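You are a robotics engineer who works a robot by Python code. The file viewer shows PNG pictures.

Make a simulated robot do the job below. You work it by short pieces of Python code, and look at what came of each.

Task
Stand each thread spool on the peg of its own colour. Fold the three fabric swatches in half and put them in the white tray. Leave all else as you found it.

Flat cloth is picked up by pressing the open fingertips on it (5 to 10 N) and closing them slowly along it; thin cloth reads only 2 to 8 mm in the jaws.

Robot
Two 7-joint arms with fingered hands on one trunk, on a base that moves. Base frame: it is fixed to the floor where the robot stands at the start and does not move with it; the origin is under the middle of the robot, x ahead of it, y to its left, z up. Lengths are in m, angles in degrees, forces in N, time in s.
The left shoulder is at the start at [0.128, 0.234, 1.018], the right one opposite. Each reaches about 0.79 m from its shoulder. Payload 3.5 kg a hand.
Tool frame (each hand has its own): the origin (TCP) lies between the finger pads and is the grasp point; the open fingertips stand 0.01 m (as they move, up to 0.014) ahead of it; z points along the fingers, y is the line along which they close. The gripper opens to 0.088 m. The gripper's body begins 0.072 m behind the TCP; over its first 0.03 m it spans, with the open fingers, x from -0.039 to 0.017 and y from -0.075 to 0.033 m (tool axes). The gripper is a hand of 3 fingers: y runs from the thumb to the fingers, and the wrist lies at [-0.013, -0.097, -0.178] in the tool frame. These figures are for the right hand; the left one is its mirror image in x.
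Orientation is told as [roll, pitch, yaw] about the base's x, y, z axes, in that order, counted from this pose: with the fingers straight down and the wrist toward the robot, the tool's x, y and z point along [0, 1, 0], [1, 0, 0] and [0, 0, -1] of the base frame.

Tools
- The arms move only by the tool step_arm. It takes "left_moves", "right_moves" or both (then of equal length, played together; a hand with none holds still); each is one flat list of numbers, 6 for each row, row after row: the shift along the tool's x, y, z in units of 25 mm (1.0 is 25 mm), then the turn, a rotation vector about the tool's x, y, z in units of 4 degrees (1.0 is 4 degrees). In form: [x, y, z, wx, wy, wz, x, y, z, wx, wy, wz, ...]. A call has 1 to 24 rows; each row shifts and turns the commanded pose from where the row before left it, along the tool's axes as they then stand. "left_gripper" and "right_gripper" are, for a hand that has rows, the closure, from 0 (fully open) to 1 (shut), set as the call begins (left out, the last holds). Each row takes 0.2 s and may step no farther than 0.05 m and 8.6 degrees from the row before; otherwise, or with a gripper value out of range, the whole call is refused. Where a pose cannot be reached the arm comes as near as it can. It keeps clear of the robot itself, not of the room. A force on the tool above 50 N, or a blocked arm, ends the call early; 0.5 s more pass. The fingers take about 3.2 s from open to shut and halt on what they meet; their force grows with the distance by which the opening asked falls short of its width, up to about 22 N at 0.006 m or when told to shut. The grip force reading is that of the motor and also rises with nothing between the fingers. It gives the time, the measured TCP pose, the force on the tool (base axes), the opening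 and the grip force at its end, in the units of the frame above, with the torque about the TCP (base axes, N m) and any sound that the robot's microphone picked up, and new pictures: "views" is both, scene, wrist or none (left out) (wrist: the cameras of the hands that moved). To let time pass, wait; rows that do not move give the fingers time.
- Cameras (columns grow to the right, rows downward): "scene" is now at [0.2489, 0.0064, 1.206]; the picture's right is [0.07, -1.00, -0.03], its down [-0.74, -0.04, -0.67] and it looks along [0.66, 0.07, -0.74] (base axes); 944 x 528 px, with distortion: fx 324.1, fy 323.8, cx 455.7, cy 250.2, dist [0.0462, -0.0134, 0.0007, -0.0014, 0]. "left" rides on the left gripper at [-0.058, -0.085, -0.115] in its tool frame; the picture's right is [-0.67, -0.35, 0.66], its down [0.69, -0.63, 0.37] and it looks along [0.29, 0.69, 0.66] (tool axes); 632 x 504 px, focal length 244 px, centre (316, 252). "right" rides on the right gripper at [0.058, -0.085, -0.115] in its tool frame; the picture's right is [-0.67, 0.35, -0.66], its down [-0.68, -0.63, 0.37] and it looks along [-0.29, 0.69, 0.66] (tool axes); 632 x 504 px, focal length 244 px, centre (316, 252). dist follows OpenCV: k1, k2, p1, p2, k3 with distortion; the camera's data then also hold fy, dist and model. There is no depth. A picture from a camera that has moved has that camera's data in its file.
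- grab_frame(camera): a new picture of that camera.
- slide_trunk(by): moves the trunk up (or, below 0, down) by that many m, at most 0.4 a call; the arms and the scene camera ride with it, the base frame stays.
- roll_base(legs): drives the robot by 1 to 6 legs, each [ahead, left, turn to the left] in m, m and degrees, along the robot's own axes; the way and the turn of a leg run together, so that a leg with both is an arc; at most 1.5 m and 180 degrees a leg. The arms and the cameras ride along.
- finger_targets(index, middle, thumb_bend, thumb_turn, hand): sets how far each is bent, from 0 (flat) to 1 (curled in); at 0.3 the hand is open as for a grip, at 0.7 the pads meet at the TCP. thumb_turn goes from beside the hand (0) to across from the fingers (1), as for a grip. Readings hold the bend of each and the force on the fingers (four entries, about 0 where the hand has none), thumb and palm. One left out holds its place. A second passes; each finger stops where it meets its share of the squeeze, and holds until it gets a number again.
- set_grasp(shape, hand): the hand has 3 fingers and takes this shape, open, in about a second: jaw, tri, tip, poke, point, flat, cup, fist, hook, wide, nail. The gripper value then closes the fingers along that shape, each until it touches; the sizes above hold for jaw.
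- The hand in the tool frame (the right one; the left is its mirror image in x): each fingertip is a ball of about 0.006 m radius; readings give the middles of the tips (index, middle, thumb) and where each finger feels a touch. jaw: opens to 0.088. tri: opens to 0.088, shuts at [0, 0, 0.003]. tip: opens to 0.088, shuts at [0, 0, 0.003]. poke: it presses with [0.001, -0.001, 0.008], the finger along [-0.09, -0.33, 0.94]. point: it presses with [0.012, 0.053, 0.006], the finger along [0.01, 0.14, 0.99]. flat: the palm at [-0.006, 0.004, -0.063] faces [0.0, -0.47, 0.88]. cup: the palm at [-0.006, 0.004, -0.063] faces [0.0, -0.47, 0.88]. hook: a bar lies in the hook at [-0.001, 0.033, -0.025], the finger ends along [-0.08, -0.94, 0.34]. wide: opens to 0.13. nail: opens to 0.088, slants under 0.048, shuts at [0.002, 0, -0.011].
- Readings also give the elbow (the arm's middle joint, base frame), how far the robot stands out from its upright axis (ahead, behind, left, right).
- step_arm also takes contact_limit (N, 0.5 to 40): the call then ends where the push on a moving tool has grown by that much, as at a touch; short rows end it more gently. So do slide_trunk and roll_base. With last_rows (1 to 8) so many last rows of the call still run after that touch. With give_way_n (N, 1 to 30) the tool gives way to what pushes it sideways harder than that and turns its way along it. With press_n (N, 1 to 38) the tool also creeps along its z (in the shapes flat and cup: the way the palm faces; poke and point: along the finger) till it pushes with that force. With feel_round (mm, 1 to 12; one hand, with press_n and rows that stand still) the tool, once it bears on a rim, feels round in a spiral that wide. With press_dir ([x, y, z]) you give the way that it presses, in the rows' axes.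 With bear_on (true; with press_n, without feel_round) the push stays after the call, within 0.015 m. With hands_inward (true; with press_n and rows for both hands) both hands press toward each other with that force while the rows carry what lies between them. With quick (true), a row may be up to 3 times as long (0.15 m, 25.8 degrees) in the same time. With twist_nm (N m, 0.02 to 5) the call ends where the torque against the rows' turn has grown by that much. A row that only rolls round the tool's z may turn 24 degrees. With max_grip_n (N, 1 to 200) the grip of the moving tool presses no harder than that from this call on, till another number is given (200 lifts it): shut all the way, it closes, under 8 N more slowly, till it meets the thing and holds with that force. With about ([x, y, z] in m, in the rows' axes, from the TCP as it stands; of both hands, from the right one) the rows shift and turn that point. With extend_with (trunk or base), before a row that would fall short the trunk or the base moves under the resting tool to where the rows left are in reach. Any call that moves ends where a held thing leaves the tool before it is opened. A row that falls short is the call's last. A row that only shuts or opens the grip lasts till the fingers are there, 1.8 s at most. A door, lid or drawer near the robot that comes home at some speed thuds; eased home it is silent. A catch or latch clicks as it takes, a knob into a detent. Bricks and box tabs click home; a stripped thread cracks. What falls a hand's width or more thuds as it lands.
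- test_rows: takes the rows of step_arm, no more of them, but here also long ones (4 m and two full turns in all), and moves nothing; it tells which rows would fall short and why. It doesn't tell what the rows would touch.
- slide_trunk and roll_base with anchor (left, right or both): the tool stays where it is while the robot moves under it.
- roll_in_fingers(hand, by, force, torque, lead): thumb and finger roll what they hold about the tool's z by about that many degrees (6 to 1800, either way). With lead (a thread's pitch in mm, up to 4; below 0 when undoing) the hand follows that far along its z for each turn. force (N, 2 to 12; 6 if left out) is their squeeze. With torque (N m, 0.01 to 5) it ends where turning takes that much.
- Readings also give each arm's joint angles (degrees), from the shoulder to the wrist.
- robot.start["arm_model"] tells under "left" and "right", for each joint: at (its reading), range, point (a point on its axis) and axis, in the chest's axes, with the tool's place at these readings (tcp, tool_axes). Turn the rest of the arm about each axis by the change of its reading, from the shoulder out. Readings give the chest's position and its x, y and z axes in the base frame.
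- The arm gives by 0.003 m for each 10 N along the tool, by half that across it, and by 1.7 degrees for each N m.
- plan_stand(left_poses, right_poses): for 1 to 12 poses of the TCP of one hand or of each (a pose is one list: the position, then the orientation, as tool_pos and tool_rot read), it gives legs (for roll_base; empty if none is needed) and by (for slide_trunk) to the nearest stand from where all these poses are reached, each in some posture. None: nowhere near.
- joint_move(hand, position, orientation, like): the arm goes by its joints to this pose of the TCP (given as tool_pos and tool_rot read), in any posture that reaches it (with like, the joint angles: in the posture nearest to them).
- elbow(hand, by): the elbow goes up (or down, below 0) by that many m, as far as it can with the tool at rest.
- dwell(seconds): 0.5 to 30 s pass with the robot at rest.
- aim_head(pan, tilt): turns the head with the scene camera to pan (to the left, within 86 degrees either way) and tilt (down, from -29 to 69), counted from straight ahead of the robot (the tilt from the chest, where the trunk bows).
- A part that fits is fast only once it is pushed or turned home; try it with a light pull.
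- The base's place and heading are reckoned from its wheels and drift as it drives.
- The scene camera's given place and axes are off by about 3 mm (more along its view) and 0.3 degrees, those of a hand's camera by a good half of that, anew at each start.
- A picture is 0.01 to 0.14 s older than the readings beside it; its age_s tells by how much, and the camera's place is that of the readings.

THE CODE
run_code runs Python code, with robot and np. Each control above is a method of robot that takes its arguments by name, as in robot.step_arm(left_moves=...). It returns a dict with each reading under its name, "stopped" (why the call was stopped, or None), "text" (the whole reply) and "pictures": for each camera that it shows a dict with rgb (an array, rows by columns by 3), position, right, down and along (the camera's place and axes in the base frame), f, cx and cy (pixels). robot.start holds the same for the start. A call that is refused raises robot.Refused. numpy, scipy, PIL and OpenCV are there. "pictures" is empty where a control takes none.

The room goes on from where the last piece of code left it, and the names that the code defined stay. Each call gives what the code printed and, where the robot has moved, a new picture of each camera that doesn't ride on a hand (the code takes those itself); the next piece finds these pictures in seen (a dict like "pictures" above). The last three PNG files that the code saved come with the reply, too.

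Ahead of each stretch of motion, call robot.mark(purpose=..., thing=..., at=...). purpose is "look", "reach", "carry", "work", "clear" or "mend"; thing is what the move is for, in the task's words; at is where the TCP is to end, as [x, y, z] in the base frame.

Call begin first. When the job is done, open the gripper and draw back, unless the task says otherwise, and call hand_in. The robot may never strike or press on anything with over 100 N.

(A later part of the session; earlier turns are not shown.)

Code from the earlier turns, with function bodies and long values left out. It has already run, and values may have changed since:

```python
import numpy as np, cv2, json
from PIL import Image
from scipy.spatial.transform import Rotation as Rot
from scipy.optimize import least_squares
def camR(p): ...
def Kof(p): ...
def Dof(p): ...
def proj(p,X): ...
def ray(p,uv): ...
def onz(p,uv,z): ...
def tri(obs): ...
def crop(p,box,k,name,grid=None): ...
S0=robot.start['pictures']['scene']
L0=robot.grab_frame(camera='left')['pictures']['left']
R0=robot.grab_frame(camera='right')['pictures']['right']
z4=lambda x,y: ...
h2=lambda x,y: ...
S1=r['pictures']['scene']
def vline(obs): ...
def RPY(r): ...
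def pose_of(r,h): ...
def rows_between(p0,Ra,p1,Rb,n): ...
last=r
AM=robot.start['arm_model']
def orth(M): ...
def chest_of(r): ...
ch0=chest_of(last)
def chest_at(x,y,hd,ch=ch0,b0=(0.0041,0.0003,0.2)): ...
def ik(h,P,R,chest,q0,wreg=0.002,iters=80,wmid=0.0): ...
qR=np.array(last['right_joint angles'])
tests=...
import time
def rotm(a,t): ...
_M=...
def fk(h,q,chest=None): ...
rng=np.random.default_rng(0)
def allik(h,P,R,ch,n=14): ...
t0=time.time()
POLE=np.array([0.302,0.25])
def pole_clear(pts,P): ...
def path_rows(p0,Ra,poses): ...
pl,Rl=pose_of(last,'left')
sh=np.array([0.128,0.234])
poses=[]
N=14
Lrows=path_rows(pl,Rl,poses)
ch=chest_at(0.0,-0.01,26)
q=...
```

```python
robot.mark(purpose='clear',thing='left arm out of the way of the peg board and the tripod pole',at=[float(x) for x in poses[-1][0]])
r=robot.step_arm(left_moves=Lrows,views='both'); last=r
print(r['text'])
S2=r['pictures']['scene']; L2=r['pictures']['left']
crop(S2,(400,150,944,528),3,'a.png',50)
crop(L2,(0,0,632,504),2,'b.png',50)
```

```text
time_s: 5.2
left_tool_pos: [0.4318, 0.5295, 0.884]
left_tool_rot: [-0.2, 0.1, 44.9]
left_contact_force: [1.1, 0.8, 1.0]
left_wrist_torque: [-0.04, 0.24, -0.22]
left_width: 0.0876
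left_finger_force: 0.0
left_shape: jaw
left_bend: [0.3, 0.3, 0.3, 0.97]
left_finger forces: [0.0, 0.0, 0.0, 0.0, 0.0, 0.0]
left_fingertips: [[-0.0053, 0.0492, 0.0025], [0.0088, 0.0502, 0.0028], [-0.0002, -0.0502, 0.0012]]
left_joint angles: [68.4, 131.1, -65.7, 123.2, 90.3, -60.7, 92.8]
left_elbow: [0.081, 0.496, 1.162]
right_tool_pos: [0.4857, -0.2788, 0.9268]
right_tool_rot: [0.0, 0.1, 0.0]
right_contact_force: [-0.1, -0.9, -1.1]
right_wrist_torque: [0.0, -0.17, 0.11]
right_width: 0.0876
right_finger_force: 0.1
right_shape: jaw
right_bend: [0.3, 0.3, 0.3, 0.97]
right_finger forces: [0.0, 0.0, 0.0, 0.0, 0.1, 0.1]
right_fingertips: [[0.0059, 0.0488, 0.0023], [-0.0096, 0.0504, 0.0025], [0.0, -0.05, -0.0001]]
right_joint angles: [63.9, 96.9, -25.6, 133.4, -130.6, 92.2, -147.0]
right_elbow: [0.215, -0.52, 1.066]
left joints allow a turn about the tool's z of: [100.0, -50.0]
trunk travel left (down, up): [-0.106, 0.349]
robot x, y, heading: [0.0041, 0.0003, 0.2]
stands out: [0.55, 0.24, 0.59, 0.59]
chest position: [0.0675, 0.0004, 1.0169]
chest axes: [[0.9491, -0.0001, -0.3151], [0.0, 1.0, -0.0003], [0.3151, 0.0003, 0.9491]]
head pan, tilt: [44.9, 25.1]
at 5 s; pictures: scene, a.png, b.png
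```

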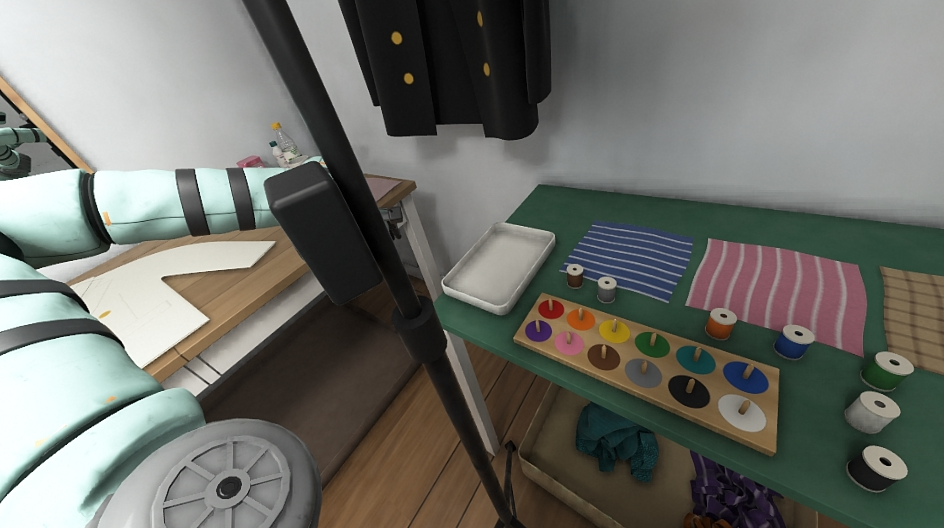

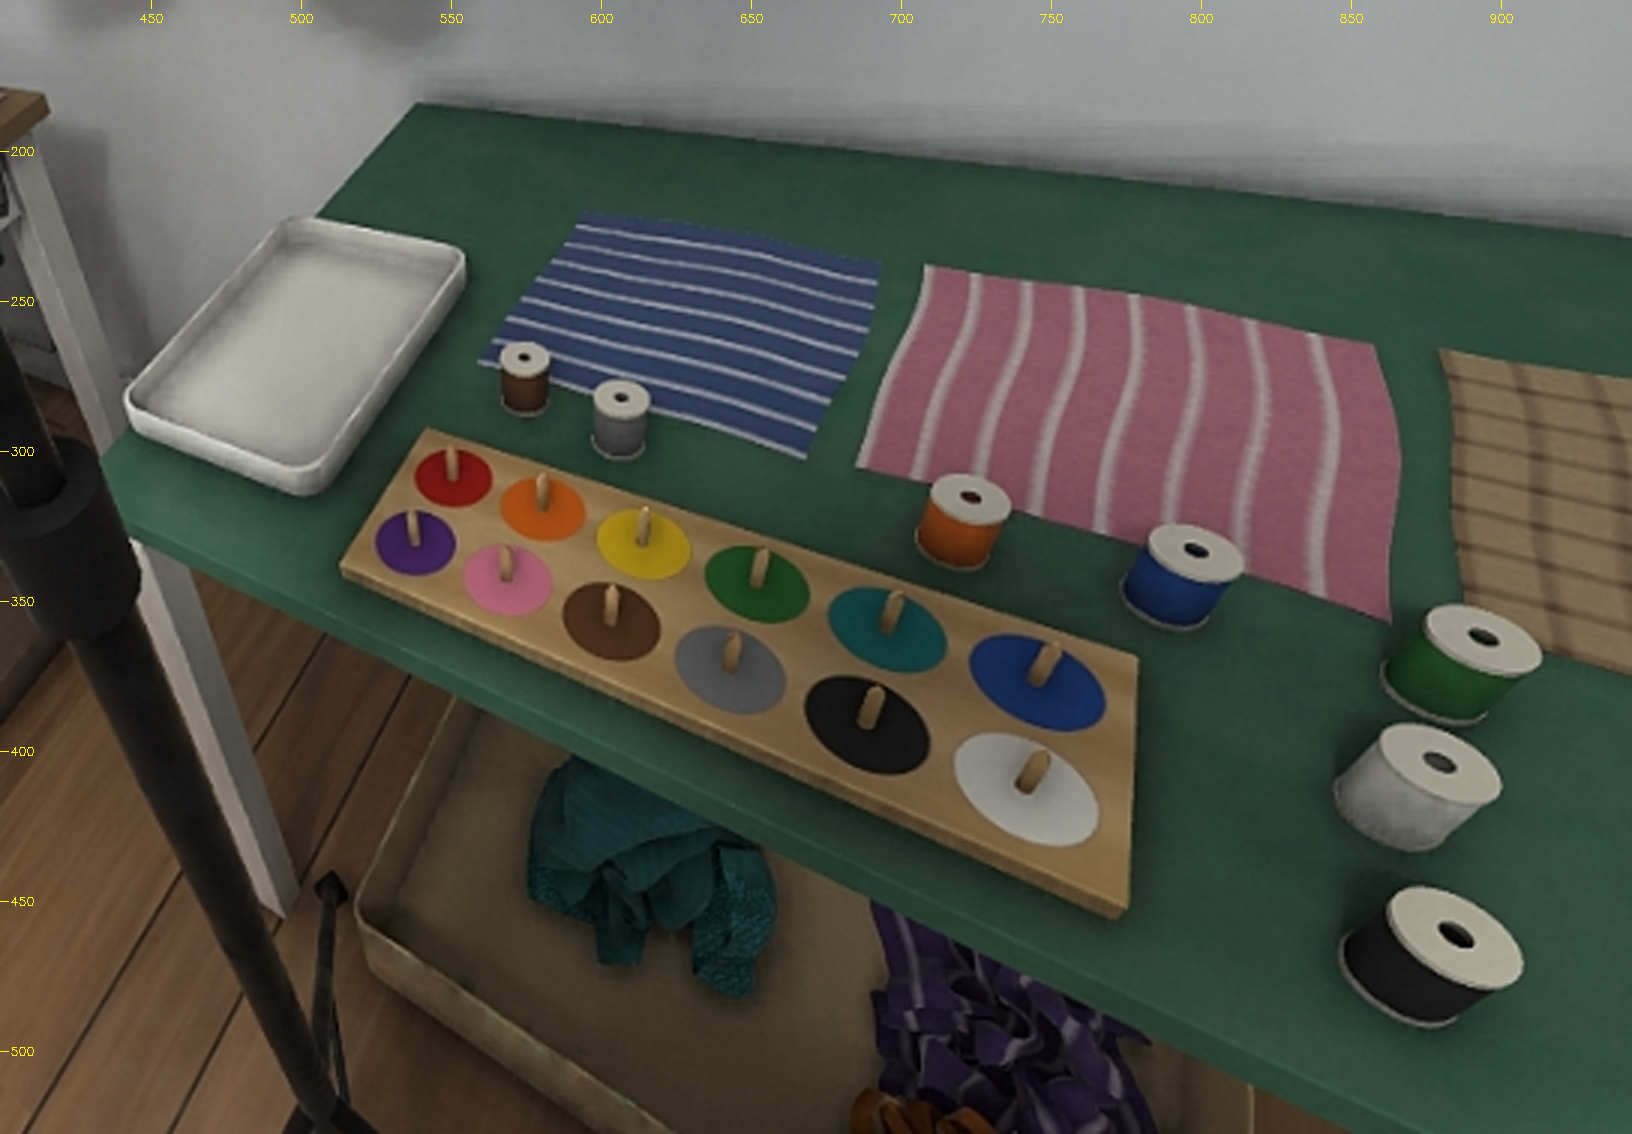

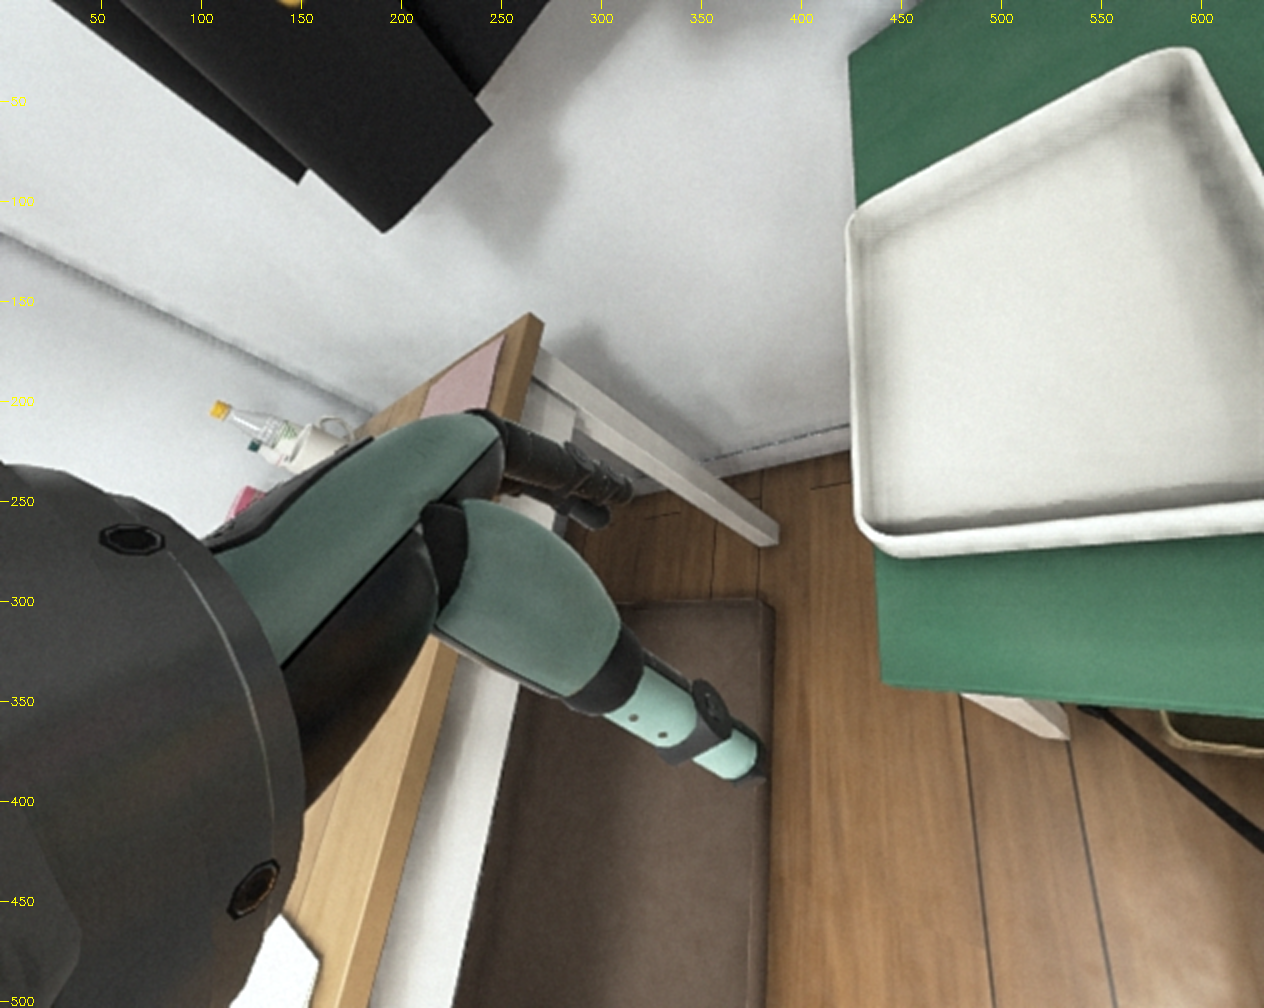

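```python
robot.mark(purpose='look',thing='tripod legs beside the base',at=[0.4857,-0.2788,0.9268])
r=robot.aim_head(pan=20,tilt=69); last=r
S3=r['pictures']['scene']
print({k:(v if k!='rgb' else v.shape) for k,v in S3.items()})
a=S3['rgb'].copy()
a=cv2.resize(a,None,fx=2,fy=2,interpolation=cv2.INTER_CUBIC)
for x in np.arange(-0.2,0.61,0.1):
    for y in np.arange(-0.5,0.61,0.1):
        u,v=proj(S3,[x,y,0])[0]*2
        cv2.circle(a,(int(u),int(v)),2,(255,255,0),-1)
        if abs(round(x*10))%2==0 and abs(round(y*10))%2==0: cv2.putText(a,'%.1f,%.1f'%(x,y),(int(u)+3,int(v)-3),0,0.4,(255,255,0),1)
Image.fromarray(a).save('a.png')
```

```text
{'position': array([0.1948, 0.0195, 1.17  ]), 'right': array([ 0.3258, -0.9393, -0.1079]), 'down': array([-0.945 , -0.32  , -0.0676]), 'along': array([ 0.0289,  0.124 , -0.9919]), 'f': 324.1, 'cx': 455.7, 'cy': 250.2, 'fy': 323.8, 'dist': array([ 0.0462, -0.0134,  0.0007, -0.0014,  0.    ]), 'model': 'radial', 'age_s': 0.02, 'rgb': (528, 944, 3)}
at 7 s; pictures: scene, a.png
```

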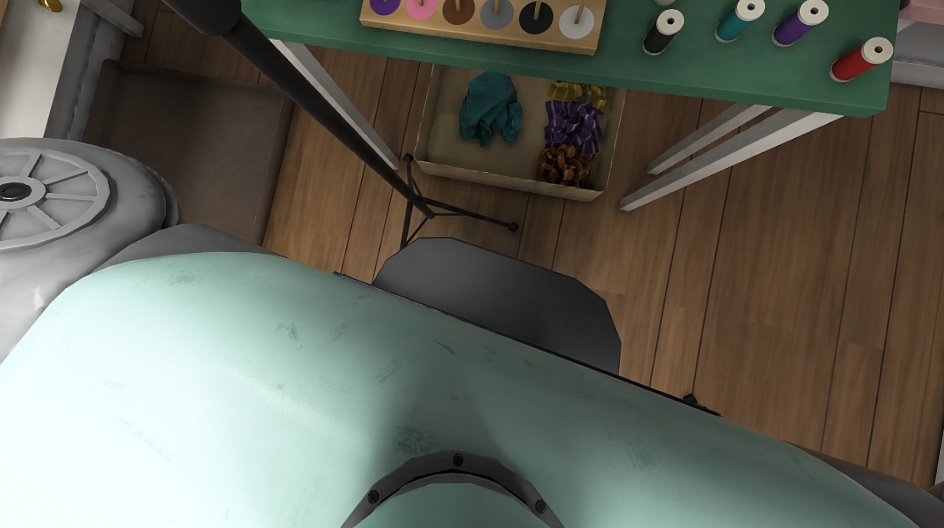

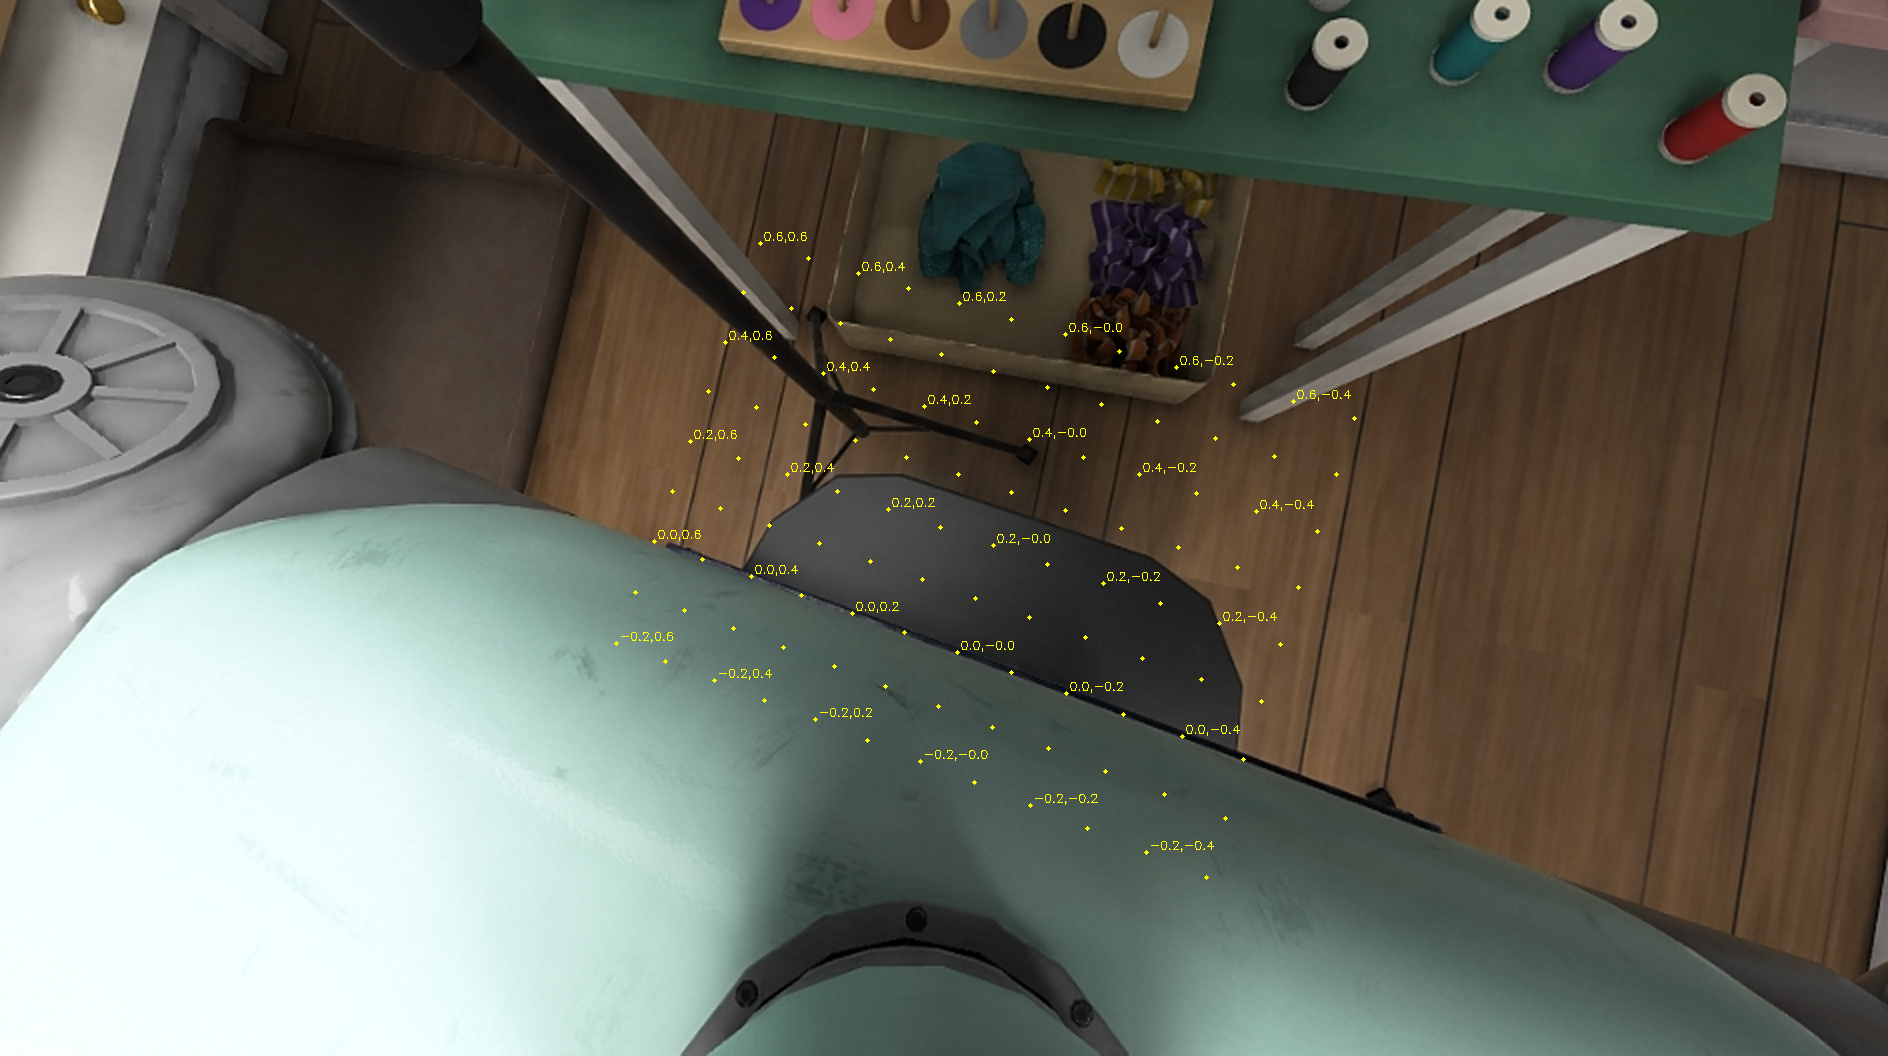

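```python
V=[(768,527),(836,477),(903,476),(1155,559),(1212,601),(1243,688)]
for hh in (0.3,0.45,0.6,0.7): print(hh,onz(S3,[h2(*v) for v in V],hh)[:,:2].round(3).tolist())
print('knob',onz(S3,[h2(1380,795)],0.01))
z3=lambda x,y:(400+x/3-.5,150+y/3-.5)
print('brown,grey',onz(S2,[z3(524,357),z3(621,397)],0.759))
print('others',onz(S2,[z3(970,497),z3(1196,550),z3(1483,637),z3(1439,763),z3(1456,934)],0.759))
print('tray far-left',tri([(S2,z3(292,217)),(L2,h2(848,218))]))
print('tray far-right',tri([(S2,z3(463,250)),(L2,h2(1188,50))]))
print('tray near-left',tri([(S2,z3(126,398)),(L2,h2(868,535))]))
print('tray rim',onz(S2,[z3(292,217),z3(463,250),z3(312,472),z3(126,398)],0.745))
print('blue',onz(S2,[z3(583,212),z3(881,262),z3(806,458),z3(478,362)],0.72))
crop(S3,(600,330,800,460),6,'a.png',20)
```

```text
0.3 [[0.123, 0.306], [0.218, 0.239], [0.249, 0.152], [0.251, -0.193], [0.223, -0.274], [0.133, -0.34]]
0.45 [[0.135, 0.257], [0.214, 0.201], [0.239, 0.129], [0.241, -0.157], [0.218, -0.224], [0.144, -0.278]]
0.6 [[0.147, 0.207], [0.21, 0.163], [0.23, 0.106], [0.231, -0.12], [0.213, -0.173], [0.154, -0.216]]
0.7 [[0.156, 0.174], [0.207, 0.138], [0.224, 0.091], [0.225, -0.096], [0.21, -0.139], [0.162, -0.175]]
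knob [[ 0.0266 -0.6989  0.01  ]]
brown,grey [[0.6629 0.2976 0.759 ]
 [0.6585 0.2336 0.759 ]]
others [[ 0.6745  0.0703  0.759 ]
 [ 0.6894 -0.0074  0.759 ]
 [ 0.6945 -0.09    0.759 ]
 [ 0.624  -0.0815  0.759 ]
 [ 0.5562 -0.0887  0.759 ]]
tray far-left (array([0.7366, 0.5479, 0.7467]), [array([-0. ,  0.6]), array([-0.5, -1.1])])
tray far-right (array([0.7429, 0.389 , 0.7561]), [array([-0.3,  1.9]), array([-0.9, -4.9])])
tray near-left (array([0.4956, 0.5103, 0.7573]), [array([-0.2,  0.2]), array([ 0.2, -0.5])])
tray rim [[0.7408 0.5514 0.745 ]
 [0.7618 0.3997 0.745 ]
 [0.5196 0.3646 0.745 ]
 [0.5034 0.522  0.745 ]]
blue [[0.8751 0.359  0.72  ]
 [0.898  0.1624 0.72  ]
 [0.6989 0.1435 0.72  ]
 [0.6801 0.3413 0.72  ]]
at 7 s; pictures: a.png
```

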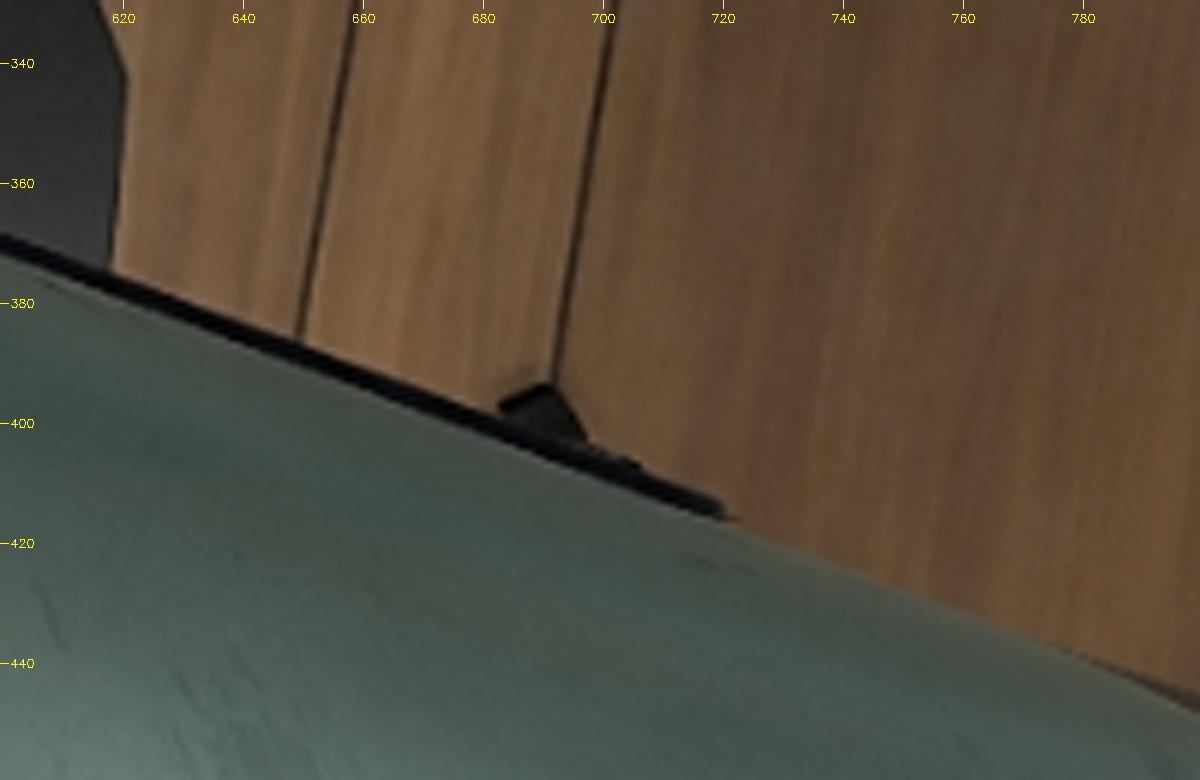

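```python
robot.mark(purpose='reach',thing='thread spools and peg board (stand for the right arm)',at=[0.565,-0.03,0.927])
r=robot.roll_base(legs=[[0.0,-0.03,30.0]]); print(r['stopped'])
r=robot.aim_head(pan=-20,tilt=32); last=r
print(r['text'])
S4=r['pictures']['scene']
R4=robot.grab_frame(camera='right')['pictures']['right']
crop(R4,(0,0,632,504),2,'b.png',50)
```

```text
None
time_s: 9.9
left_tool_pos: [0.1216, 0.6448, 0.8845]
left_tool_rot: [-0.2, 0.1, 74.4]
left_contact_force: [-0.5, 1.9, 1.7]
left_wrist_torque: [-0.43, 0.01, -0.08]
left_width: 0.0876
left_finger_force: 0.0
left_shape: jaw
left_bend: [0.3, 0.3, 0.3, 0.97]
left_finger forces: [0.0, 0.1, 0.0, 0.0, 0.0, 0.0]
left_fingertips: [[-0.0053, 0.0492, 0.0025], [0.0088, 0.0502, 0.0028], [-0.0002, -0.0502, 0.0012]]
left_joint angles: [68.4, 131.3, -65.6, 123.4, 90.4, -60.7, 92.7]
left_elbow: [-0.167, 0.443, 1.162]
right_tool_pos: [0.5672, -0.0312, 0.9267]
right_tool_rot: [0.0, 0.1, 29.6]
right_contact_force: [1.1, -0.8, -0.8]
right_wrist_torque: [0.02, 0.06, 0.1]
right_width: 0.0876
right_finger_force: 0.2
right_shape: jaw
right_bend: [0.3, 0.3, 0.3, 0.97]
right_finger forces: [0.0, 0.1, 0.1, 0.0, 0.0, 0.1]
right_fingertips: [[0.0059, 0.0488, 0.0023], [-0.0096, 0.0504, 0.0025], [0.0, -0.05, -0.0001]]
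right_joint angles: [63.9, 96.9, -25.6, 133.4, -130.6, 92.2, -147.0]
right_elbow: [0.451, -0.374, 1.066]
trunk travel left (down, up): [-0.107, 0.348]
robot x, y, heading: [0.0049, -0.0261, 29.4]
stands out: [0.55, 0.26, 0.58, 0.59]
chest position: [0.0657, 0.0054, 1.0169]
chest axes: [[0.8257, 0.4679, -0.3152], [-0.4931, 0.87, -0.0003], [0.2741, 0.1557, 0.949]]
head pan, tilt: [-19.9, 32.0]
at 10 s; pictures: scene, b.png
```

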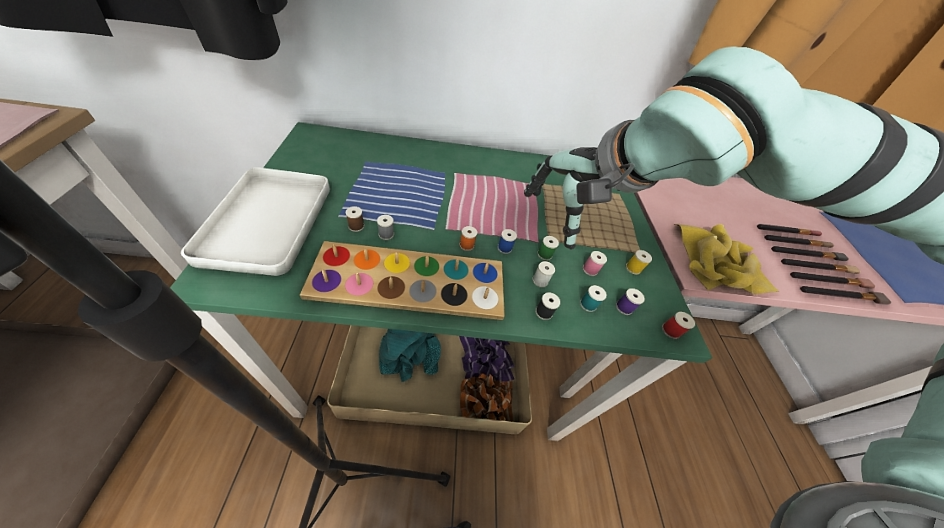

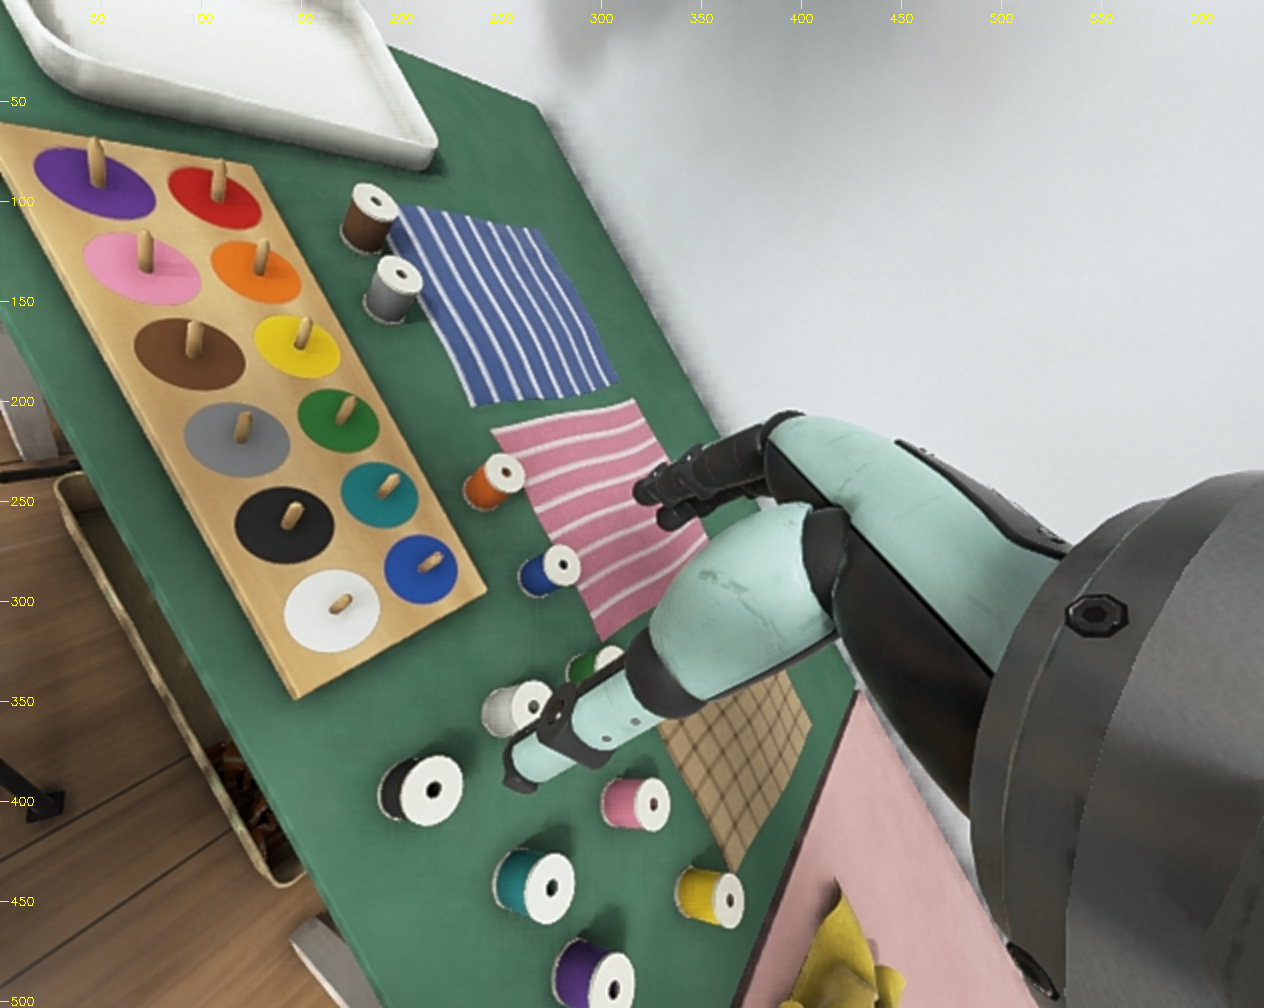

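```python
from scipy.ndimage import map_coordinates, gaussian_filter
PEGS={'red':(1,5),'orange':(1,4),'yellow':(1,3),'green':(1,2),'teal':(1,1),'blue':(1,0),'purple':(0,5),'pink':(0,4),'brown':(0,3),'grey':(0,2),'black':(0,1),'white':(0,0)}
NAMES=list(PEGS)
def corr(p,d,base=None):
    # camera with mount correction d (shift in camera axes, rotation vector) and optional base drift (dx,dy,dth)
    R=camR(p); pos=p['position']+R.T@d[:3]; R=Rot.from_rotvec(d[3:]).as_matrix()@R
    if base is not None:
        Rz=rotm([0,0,1],base[2]); pos=Rz@pos+np.array([base[0],base[1],0]); R=R@Rz.T
    q=dict(p); q.update(position=pos,right=R[0],down=R[1],along=R[2],cx=p['cx']-.5,cy=p['cy']-.5); return q
def circle(c,r,n=48,nrm=None):
    t=np.arange(n)*2*np.pi/n
    if nrm is None: return np.array(c)+r*np.c_[np.cos(t),np.sin(t),0*t]
    nrm=np.array(nrm)/np.linalg.norm(nrm); a=np.cross([0,1,0],nrm); a/=np.linalg.norm(a); b=np.cross(nrm,a)
    return np.array(c)+r*(np.cos(t)[:,None]*a+np.sin(t)[:,None]*b)
def samp(img,xy):
    return np.stack([map_coordinates(img[...,c],[xy[...,1],xy[...,0]],order=1,mode='nearest') for c in range(3)],-1)
def edges(p,c,r,w=3.0,n=48,thr=12,nrm=None,tol=45):
    img=p['rgb'].astype(float); H,W=img.shape[:2]
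    uv=proj(p,circle(c,r,n,nrm)); 
    if ((np.array(c)-p['position'])@p['along'])<0.03: return np.zeros((0,2))
    t=np.roll(uv,-1,0)-np.roll(uv,1,0); nr=np.c_[t[:,1],-t[:,0]]; nr/=np.linalg.norm(nr,axis=1,keepdims=True)
    nr*=np.sign(((uv-uv.mean(0))*nr).sum(1))[:,None]
    s=np.arange(-w-1,w+1.01,0.25); xy=uv[:,None]+s[None,:,None]*nr[:,None]
    col=samp(img,xy)
    inner=np.median(samp(img,proj(p,circle(c,r*0.7,n,nrm))),0)
    g=np.linalg.norm(col[:,4:]-col[:,:-4],axis=2); sg=s[2:-2]; out=[]
    for i in range(n):
        if not(3<uv[i,0]<W-4 and 3<uv[i,1]<H-4): continue
        ok=np.array([np.linalg.norm(col[i,max(0,j-3)]-inner)<tol for j in range(len(sg))])
        gi=g[i]*ok; j=gi.argmax()
        if gi[j]<thr or j<2 or j>len(sg)-3: continue
        lo=max(0,j-4); hi=min(len(sg),j+5); ww=np.clip(g[i,lo:hi]-0.5*g[i,j],0,None)
        out.append(uv[i]+nr[i]*(ww@sg[lo:hi]/ww.sum()))
    return np.array(out).reshape(-1,2)
def pegxy(B,k):
    i,j=PEGS[k]; c,s=np.cos(B[3]),np.sin(B[3])
    return np.array([B[0]+i*B[4]*c-j*B[5]*s,B[1]+i*B[4]*s+j*B[5]*c,B[2]])
def circ_res(p,uv,c,r):
    X=onz(p,uv,c[2]); d=X[:,:2]-c[:2]; n=np.linalg.norm(d,axis=1)
    Y=np.c_[c[:2]+d/n[:,None]*r,np.full(len(n),c[2])]
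    T=np.c_[-d[:,1]/n,d[:,0]/n,0*n]
    a=proj(p,Y); b=proj(p,Y+1e-4*T)-a; b/=np.linalg.norm(b,axis=1,keepdims=True)
    return (uv-a)[:,0]*b[:,1]-(uv-a)[:,1]*b[:,0]
w0=onz(R4,[h2(332,612),h2(421,569),h2(94,184)],0.731); print(w0)
B=np.array([w0[0,0],w0[0,1],0.731,np.arctan2(*(w0[2]-w0[0])[[0,1]]*[-1,1]),np.linalg.norm(w0[1]-w0[0]),np.linalg.norm(w0[2]-w0[0])/5,0.023]); print(B)
SP={'orange':(0.673,0.070),'blue':(0.688,-0.0075),'green':(0.693,-0.09),'white':(0.623,-0.0813),'black':(0.555,-0.0886),'pink':(0.677,-0.18),'teal':(0.592,-0.168),'purple':(0.604,-0.235),'yellow':(0.707,-0.269),'red':(0.5745,-0.3106),'brown':(0.661,0.297),'grey':(0.657,0.233)}
SP={k:np.array(v) for k,v in SP.items()}
def overlay(p,box,k,name,B=None,SP=None,zt=0.759,rs=0.0165,extra=[]):
    a=crop(p,box,k,None)
    def dr(X,col):
        for u,v in proj(p,X): 
            if abs(u)<2000 and abs(v)<2000: cv2.circle(a,(int((u-box[0]+.5)*k),int((v-box[1]+.5)*k)),1,col,-1)
    if B is not None:
        for n in NAMES: dr(circle(pegxy(B,n),B[6]),(0,255,255))
    if SP is not None:
        for n in SP: dr(circle([*SP[n],zt],rs),(255,0,255))
    for X in extra: dr(X,(255,0,0))
    Image.fromarray(a).save(name)
overlay(corr(R4,np.zeros(6)),(0,50,400,504),3,'a.png',B,SP)
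overlay(corr(S4,np.zeros(6)),(290,190,710,350),4,'b.png',B,SP)
```

```text
[[0.5469 0.0174 0.731 ]
 [0.6015 0.0253 0.731 ]
 [0.5122 0.2872 0.731 ]]
[0.5469 0.0174 0.731  0.1279 0.0551 0.0544 0.023 ]
at 10 s; pictures: a.png, b.png
```

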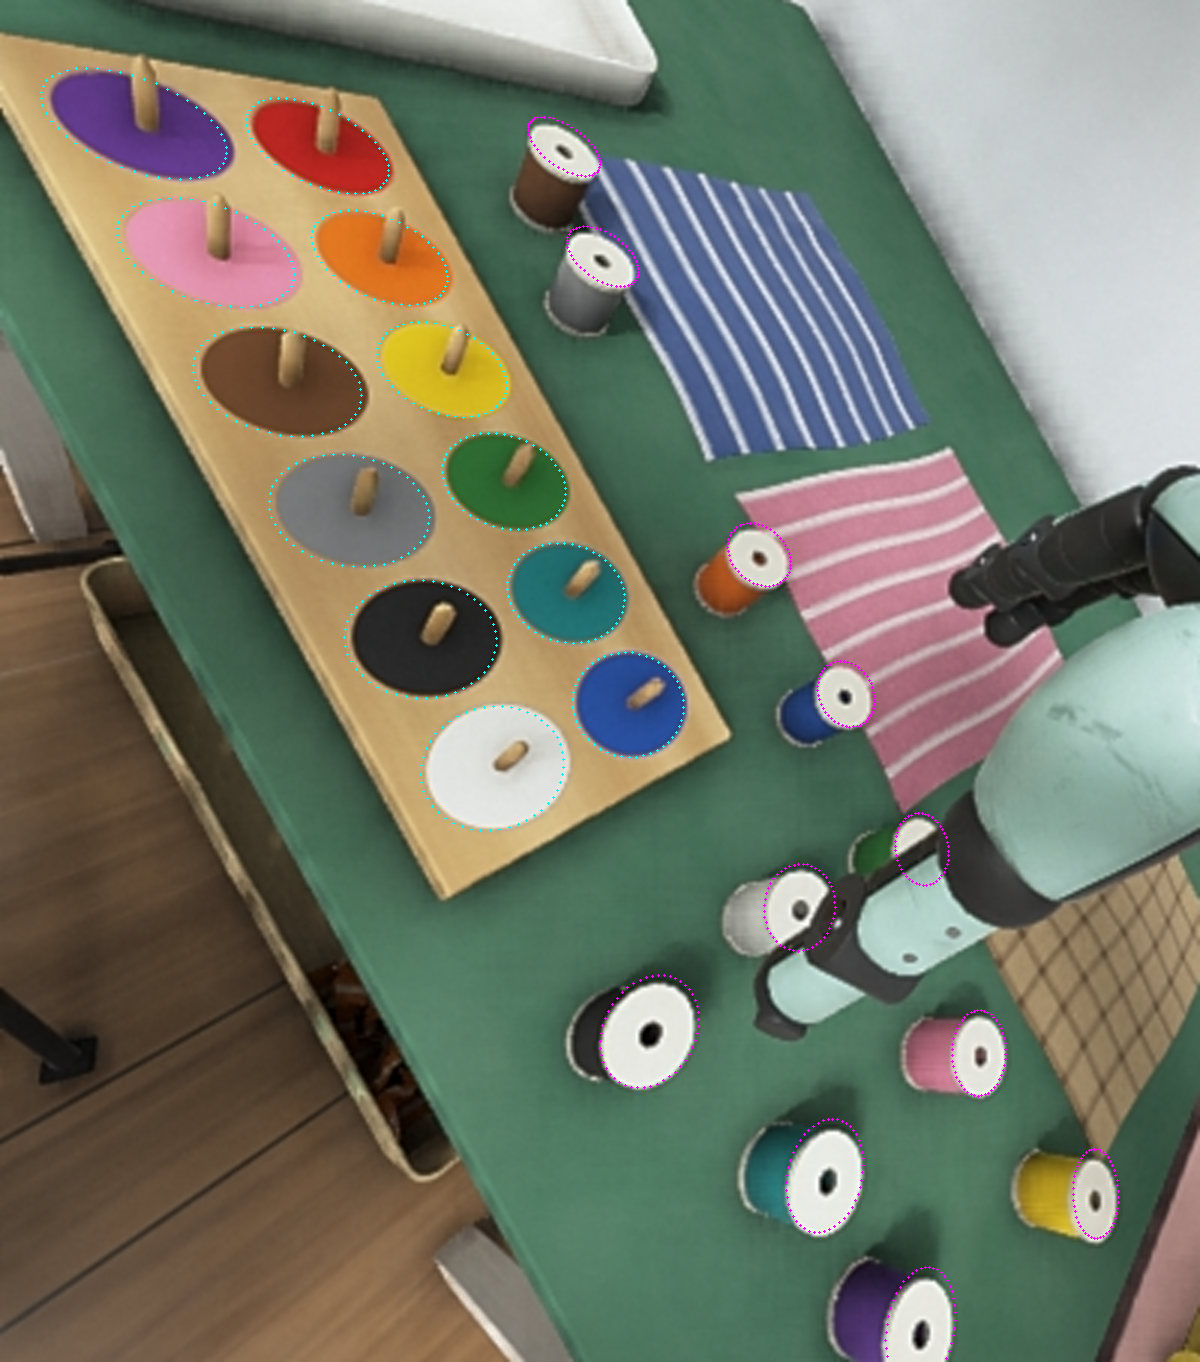

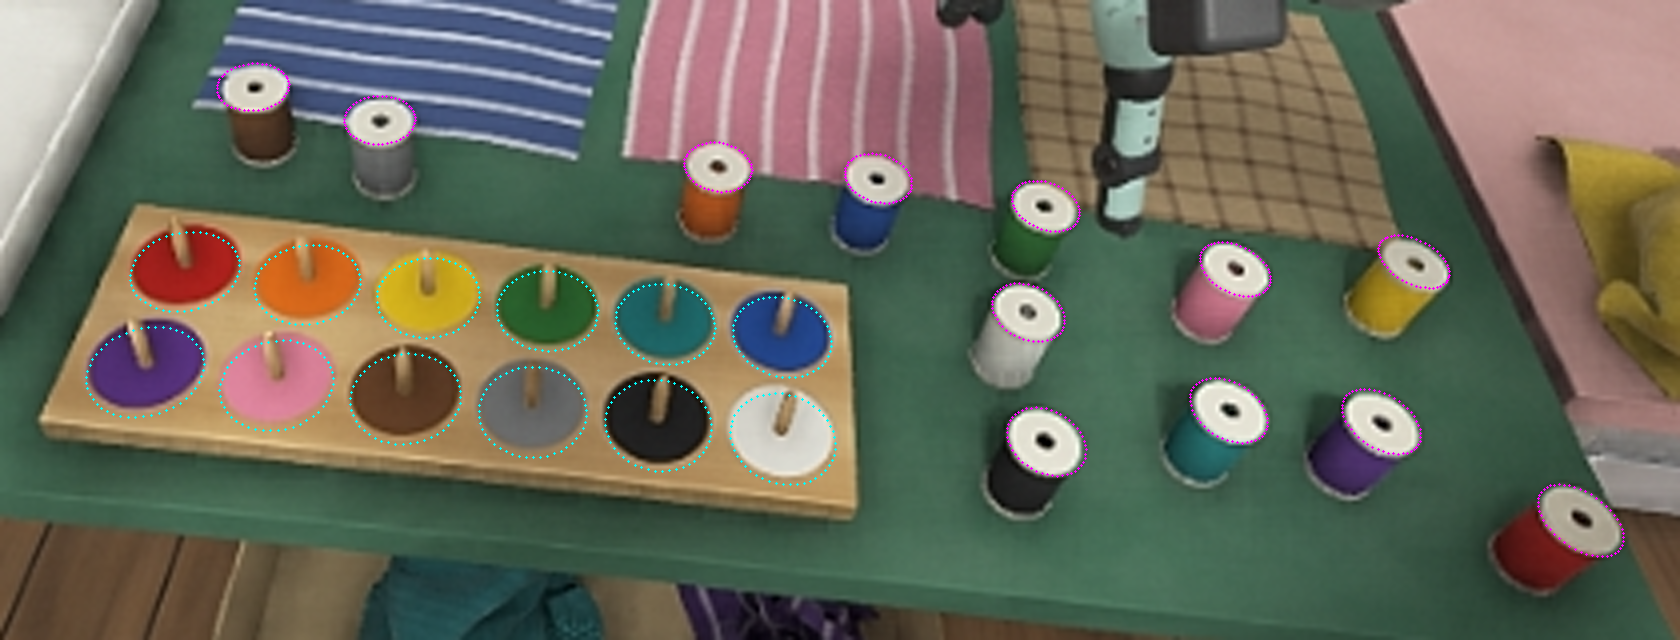

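```python
VIEWS=[dict(p=S0,cam='scene',pre=1,sp=[k for k in NAMES if k not in('brown','grey')]),dict(p=S2,cam='scene',pre=1,sp=['brown','grey','orange','blue','green','white','black']),
dict(p=R0,cam='right',pre=1,sp=[k for k in NAMES if k not in('brown','grey')]),dict(p=L0,cam='left',pre=1,sp=['orange','blue','green','white','black','pink']),
dict(p=S4,cam='scene',pre=0,sp=NAMES),dict(p=R4,cam='right',pre=0,sp=[k for k in NAMES if k not in('green','red')])]
ST=dict(scene=np.zeros(6),right=np.zeros(6),left=np.zeros(6),base=np.zeros(3),B=B.copy(),zs=np.array([0.759,0.016]),SP=np.array([SP[k] for k in NAMES]))
for v in VIEWS: v['d']=np.zeros(6)
def vcam(v,st,d): return corr(v['p'],st[v['cam']]+d,st['base'] if v['pre'] else None)
def detect(v,w):
    c=vcam(v,ST,v['d']); v['obs']=[]
    for k in v.get('discs',NAMES):
        e=edges(c,pegxy(ST['B'],k),ST['B'][6],w=w,n=32)
        if len(e)>=14: v['obs'].append(('d',k,e))
    for k in v['sp']:
        e=edges(c,np.r_[ST['SP'][NAMES.index(k)],ST['zs'][0]],ST['zs'][1],w=w,n=32,thr=25)
        if len(e)>=12: v['obs'].append(('s',k,e))
def fastcam(p): return p['position'],np.array([p['right'],p['down'],p['along']])
def bundle(views,verbose=True):
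    keys=['scene','right','left','base','B','zs','SP']; sizes=[ST[k].size for k in keys]
    x0=np.concatenate([ST[k].ravel() for k in keys]+[v['d'] for v in views])
    pre=[]
    for v in views:
        p=dict(v['p']); p['cx']-=.5; p['cy']-=.5
        uv=np.concatenate([o[2] for o in v['obs']])
        n=cv2.undistortPointsIter(uv.reshape(-1,1,2),Kof(p),Dof(p),None,None,(3,50,1e-9)).reshape(-1,2)
        idx=np.concatenate([[NAMES.index(o[1])+(12 if o[0]=='s' else 0)]*len(o[2]) for o in v['obs']])
        pre.append((np.c_[n,np.ones(len(n))],idx,p['f']))
    def un(x):
        st={};i=0
        for k,s in zip(keys,sizes): st[k]=x[i:i+s].reshape(ST[k].shape); i+=s
        return st,x[i:].reshape(-1,6)
    def f(x,split=False):
        st,ds=un(x); out=[]
        C=np.r_[[pegxy(st['B'],k) for k in NAMES],np.c_[st['SP'],np.full(12,st['zs'][0])]]; RR=np.r_[[st['B'][6]]*12,[st['zs'][1]]*12]
        for v,d,(n,idx,ff) in zip(views,ds,pre):
            o,R=fastcam(vcam(v,st,d)); D=n@R; c=C[idx]; t=(c[:,2]-o[2])/D[:,2]; X=o+D*t[:,None]
            e=X[:,:2]-c[:,:2]; L=np.linalg.norm(e,axis=1); e=e/L[:,None]
            g=[t*(e@R[k,:2]-(e*D[:,:2]).sum(1)*R[k,2]/D[:,2]) for k in (0,1)]
            out.append((L-RR[idx])/np.hypot(*g)*ff)
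        if split: return out
        out=[np.sign(o)*np.sqrt(2*0.25*np.log1p(o*o/0.25)/2)/0.8 for o in out]
        pr=[st['scene']/np.r_[.003,.003,.004,[.005]*3],st['right']/np.r_[.0017,.0017,.0022,[.003]*3],st['left']/np.r_[.0017,.0017,.0022,[.003]*3],st['base']/[.005,.005,.01],(ds/np.r_[[.0005]*3,[.0012]*3]).ravel()]
        return np.concatenate(out+pr)
    s=least_squares(f,x0,x_scale=1e-3,method='trf',max_nfev=15)
    st,ds=un(s.x); ST.update({k:v.copy() for k,v in st.items()})
    for v,d in zip(views,ds): v['d']=d.copy()
    if verbose:
        print('rms',[(len(o),round(float(np.median(np.abs(o))),2)) for o in f(s.x,True)])
        for k in keys[:-1]: print(k,ST[k])
        print((ds*1000).round(1))
    return s
t0=time.time()
for w in (3,2,1.5):
    for v in VIEWS: detect(v,w)
    sol=bundle(VIEWS,w==1.5)
print(dict(zip(NAMES,ST['SP'].round(4).tolist())),time.time()-t0)
def SPd(): return dict(zip(NAMES,ST['SP']))
overlay(vcam(VIEWS[-1],ST,VIEWS[-1]['d']),(0,50,400,504),3,'a.png',ST['B'],SPd(),*ST['zs'])
```

```text
rms [(671, 0.12), (595, 0.13), (360, 0.2), (486, 0.17), (752, 0.12), (666, 0.13)]
scene [ 0.0014  0.0004  0.0004  0.0018  0.0012 -0.0011]
right [-0.0002 -0.0006  0.0007  0.0008  0.0011 -0.0016]
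left [-0.0005  0.0004 -0.0002  0.0006  0.0013 -0.0029]
base [-0.      0.0003  0.0001]
B [0.5482 0.0182 0.7324 0.1246 0.0541 0.0541 0.0229]
zs [0.7577 0.0154]
[[ 0.  -0.  -0.1  0.2 -0.2  0.4]
 [-0.   0.1  0.1 -0.1  0.2 -1.1]
 [ 0.1 -0.1  0.1 -0.  -0.1  0.4]
 [-0.   0.  -0.   0.1  0.2 -0.5]
 [ 0.  -0.1  0.   0.   0.1  0.6]
 [-0.1  0.  -0.1  0.2  0.3 -0.7]]
{'red': [0.5738, -0.3113], 'orange': [0.6716, 0.0691], 'yellow': [0.7038, -0.2699], 'green': [0.6911, -0.09], 'teal': [0.5908, -0.1695], 'blue': [0.6857, -0.0078], 'purple': [0.6017, -0.2357], 'pink': [0.676, -0.1809], 'brown': [0.66, 0.2947], 'grey': [0.6552, 0.2313], 'black': [0.5539, -0.0888], 'white': [0.6224, -0.0818]} 8.09327244758606
at 10 s; pictures: a.png
```

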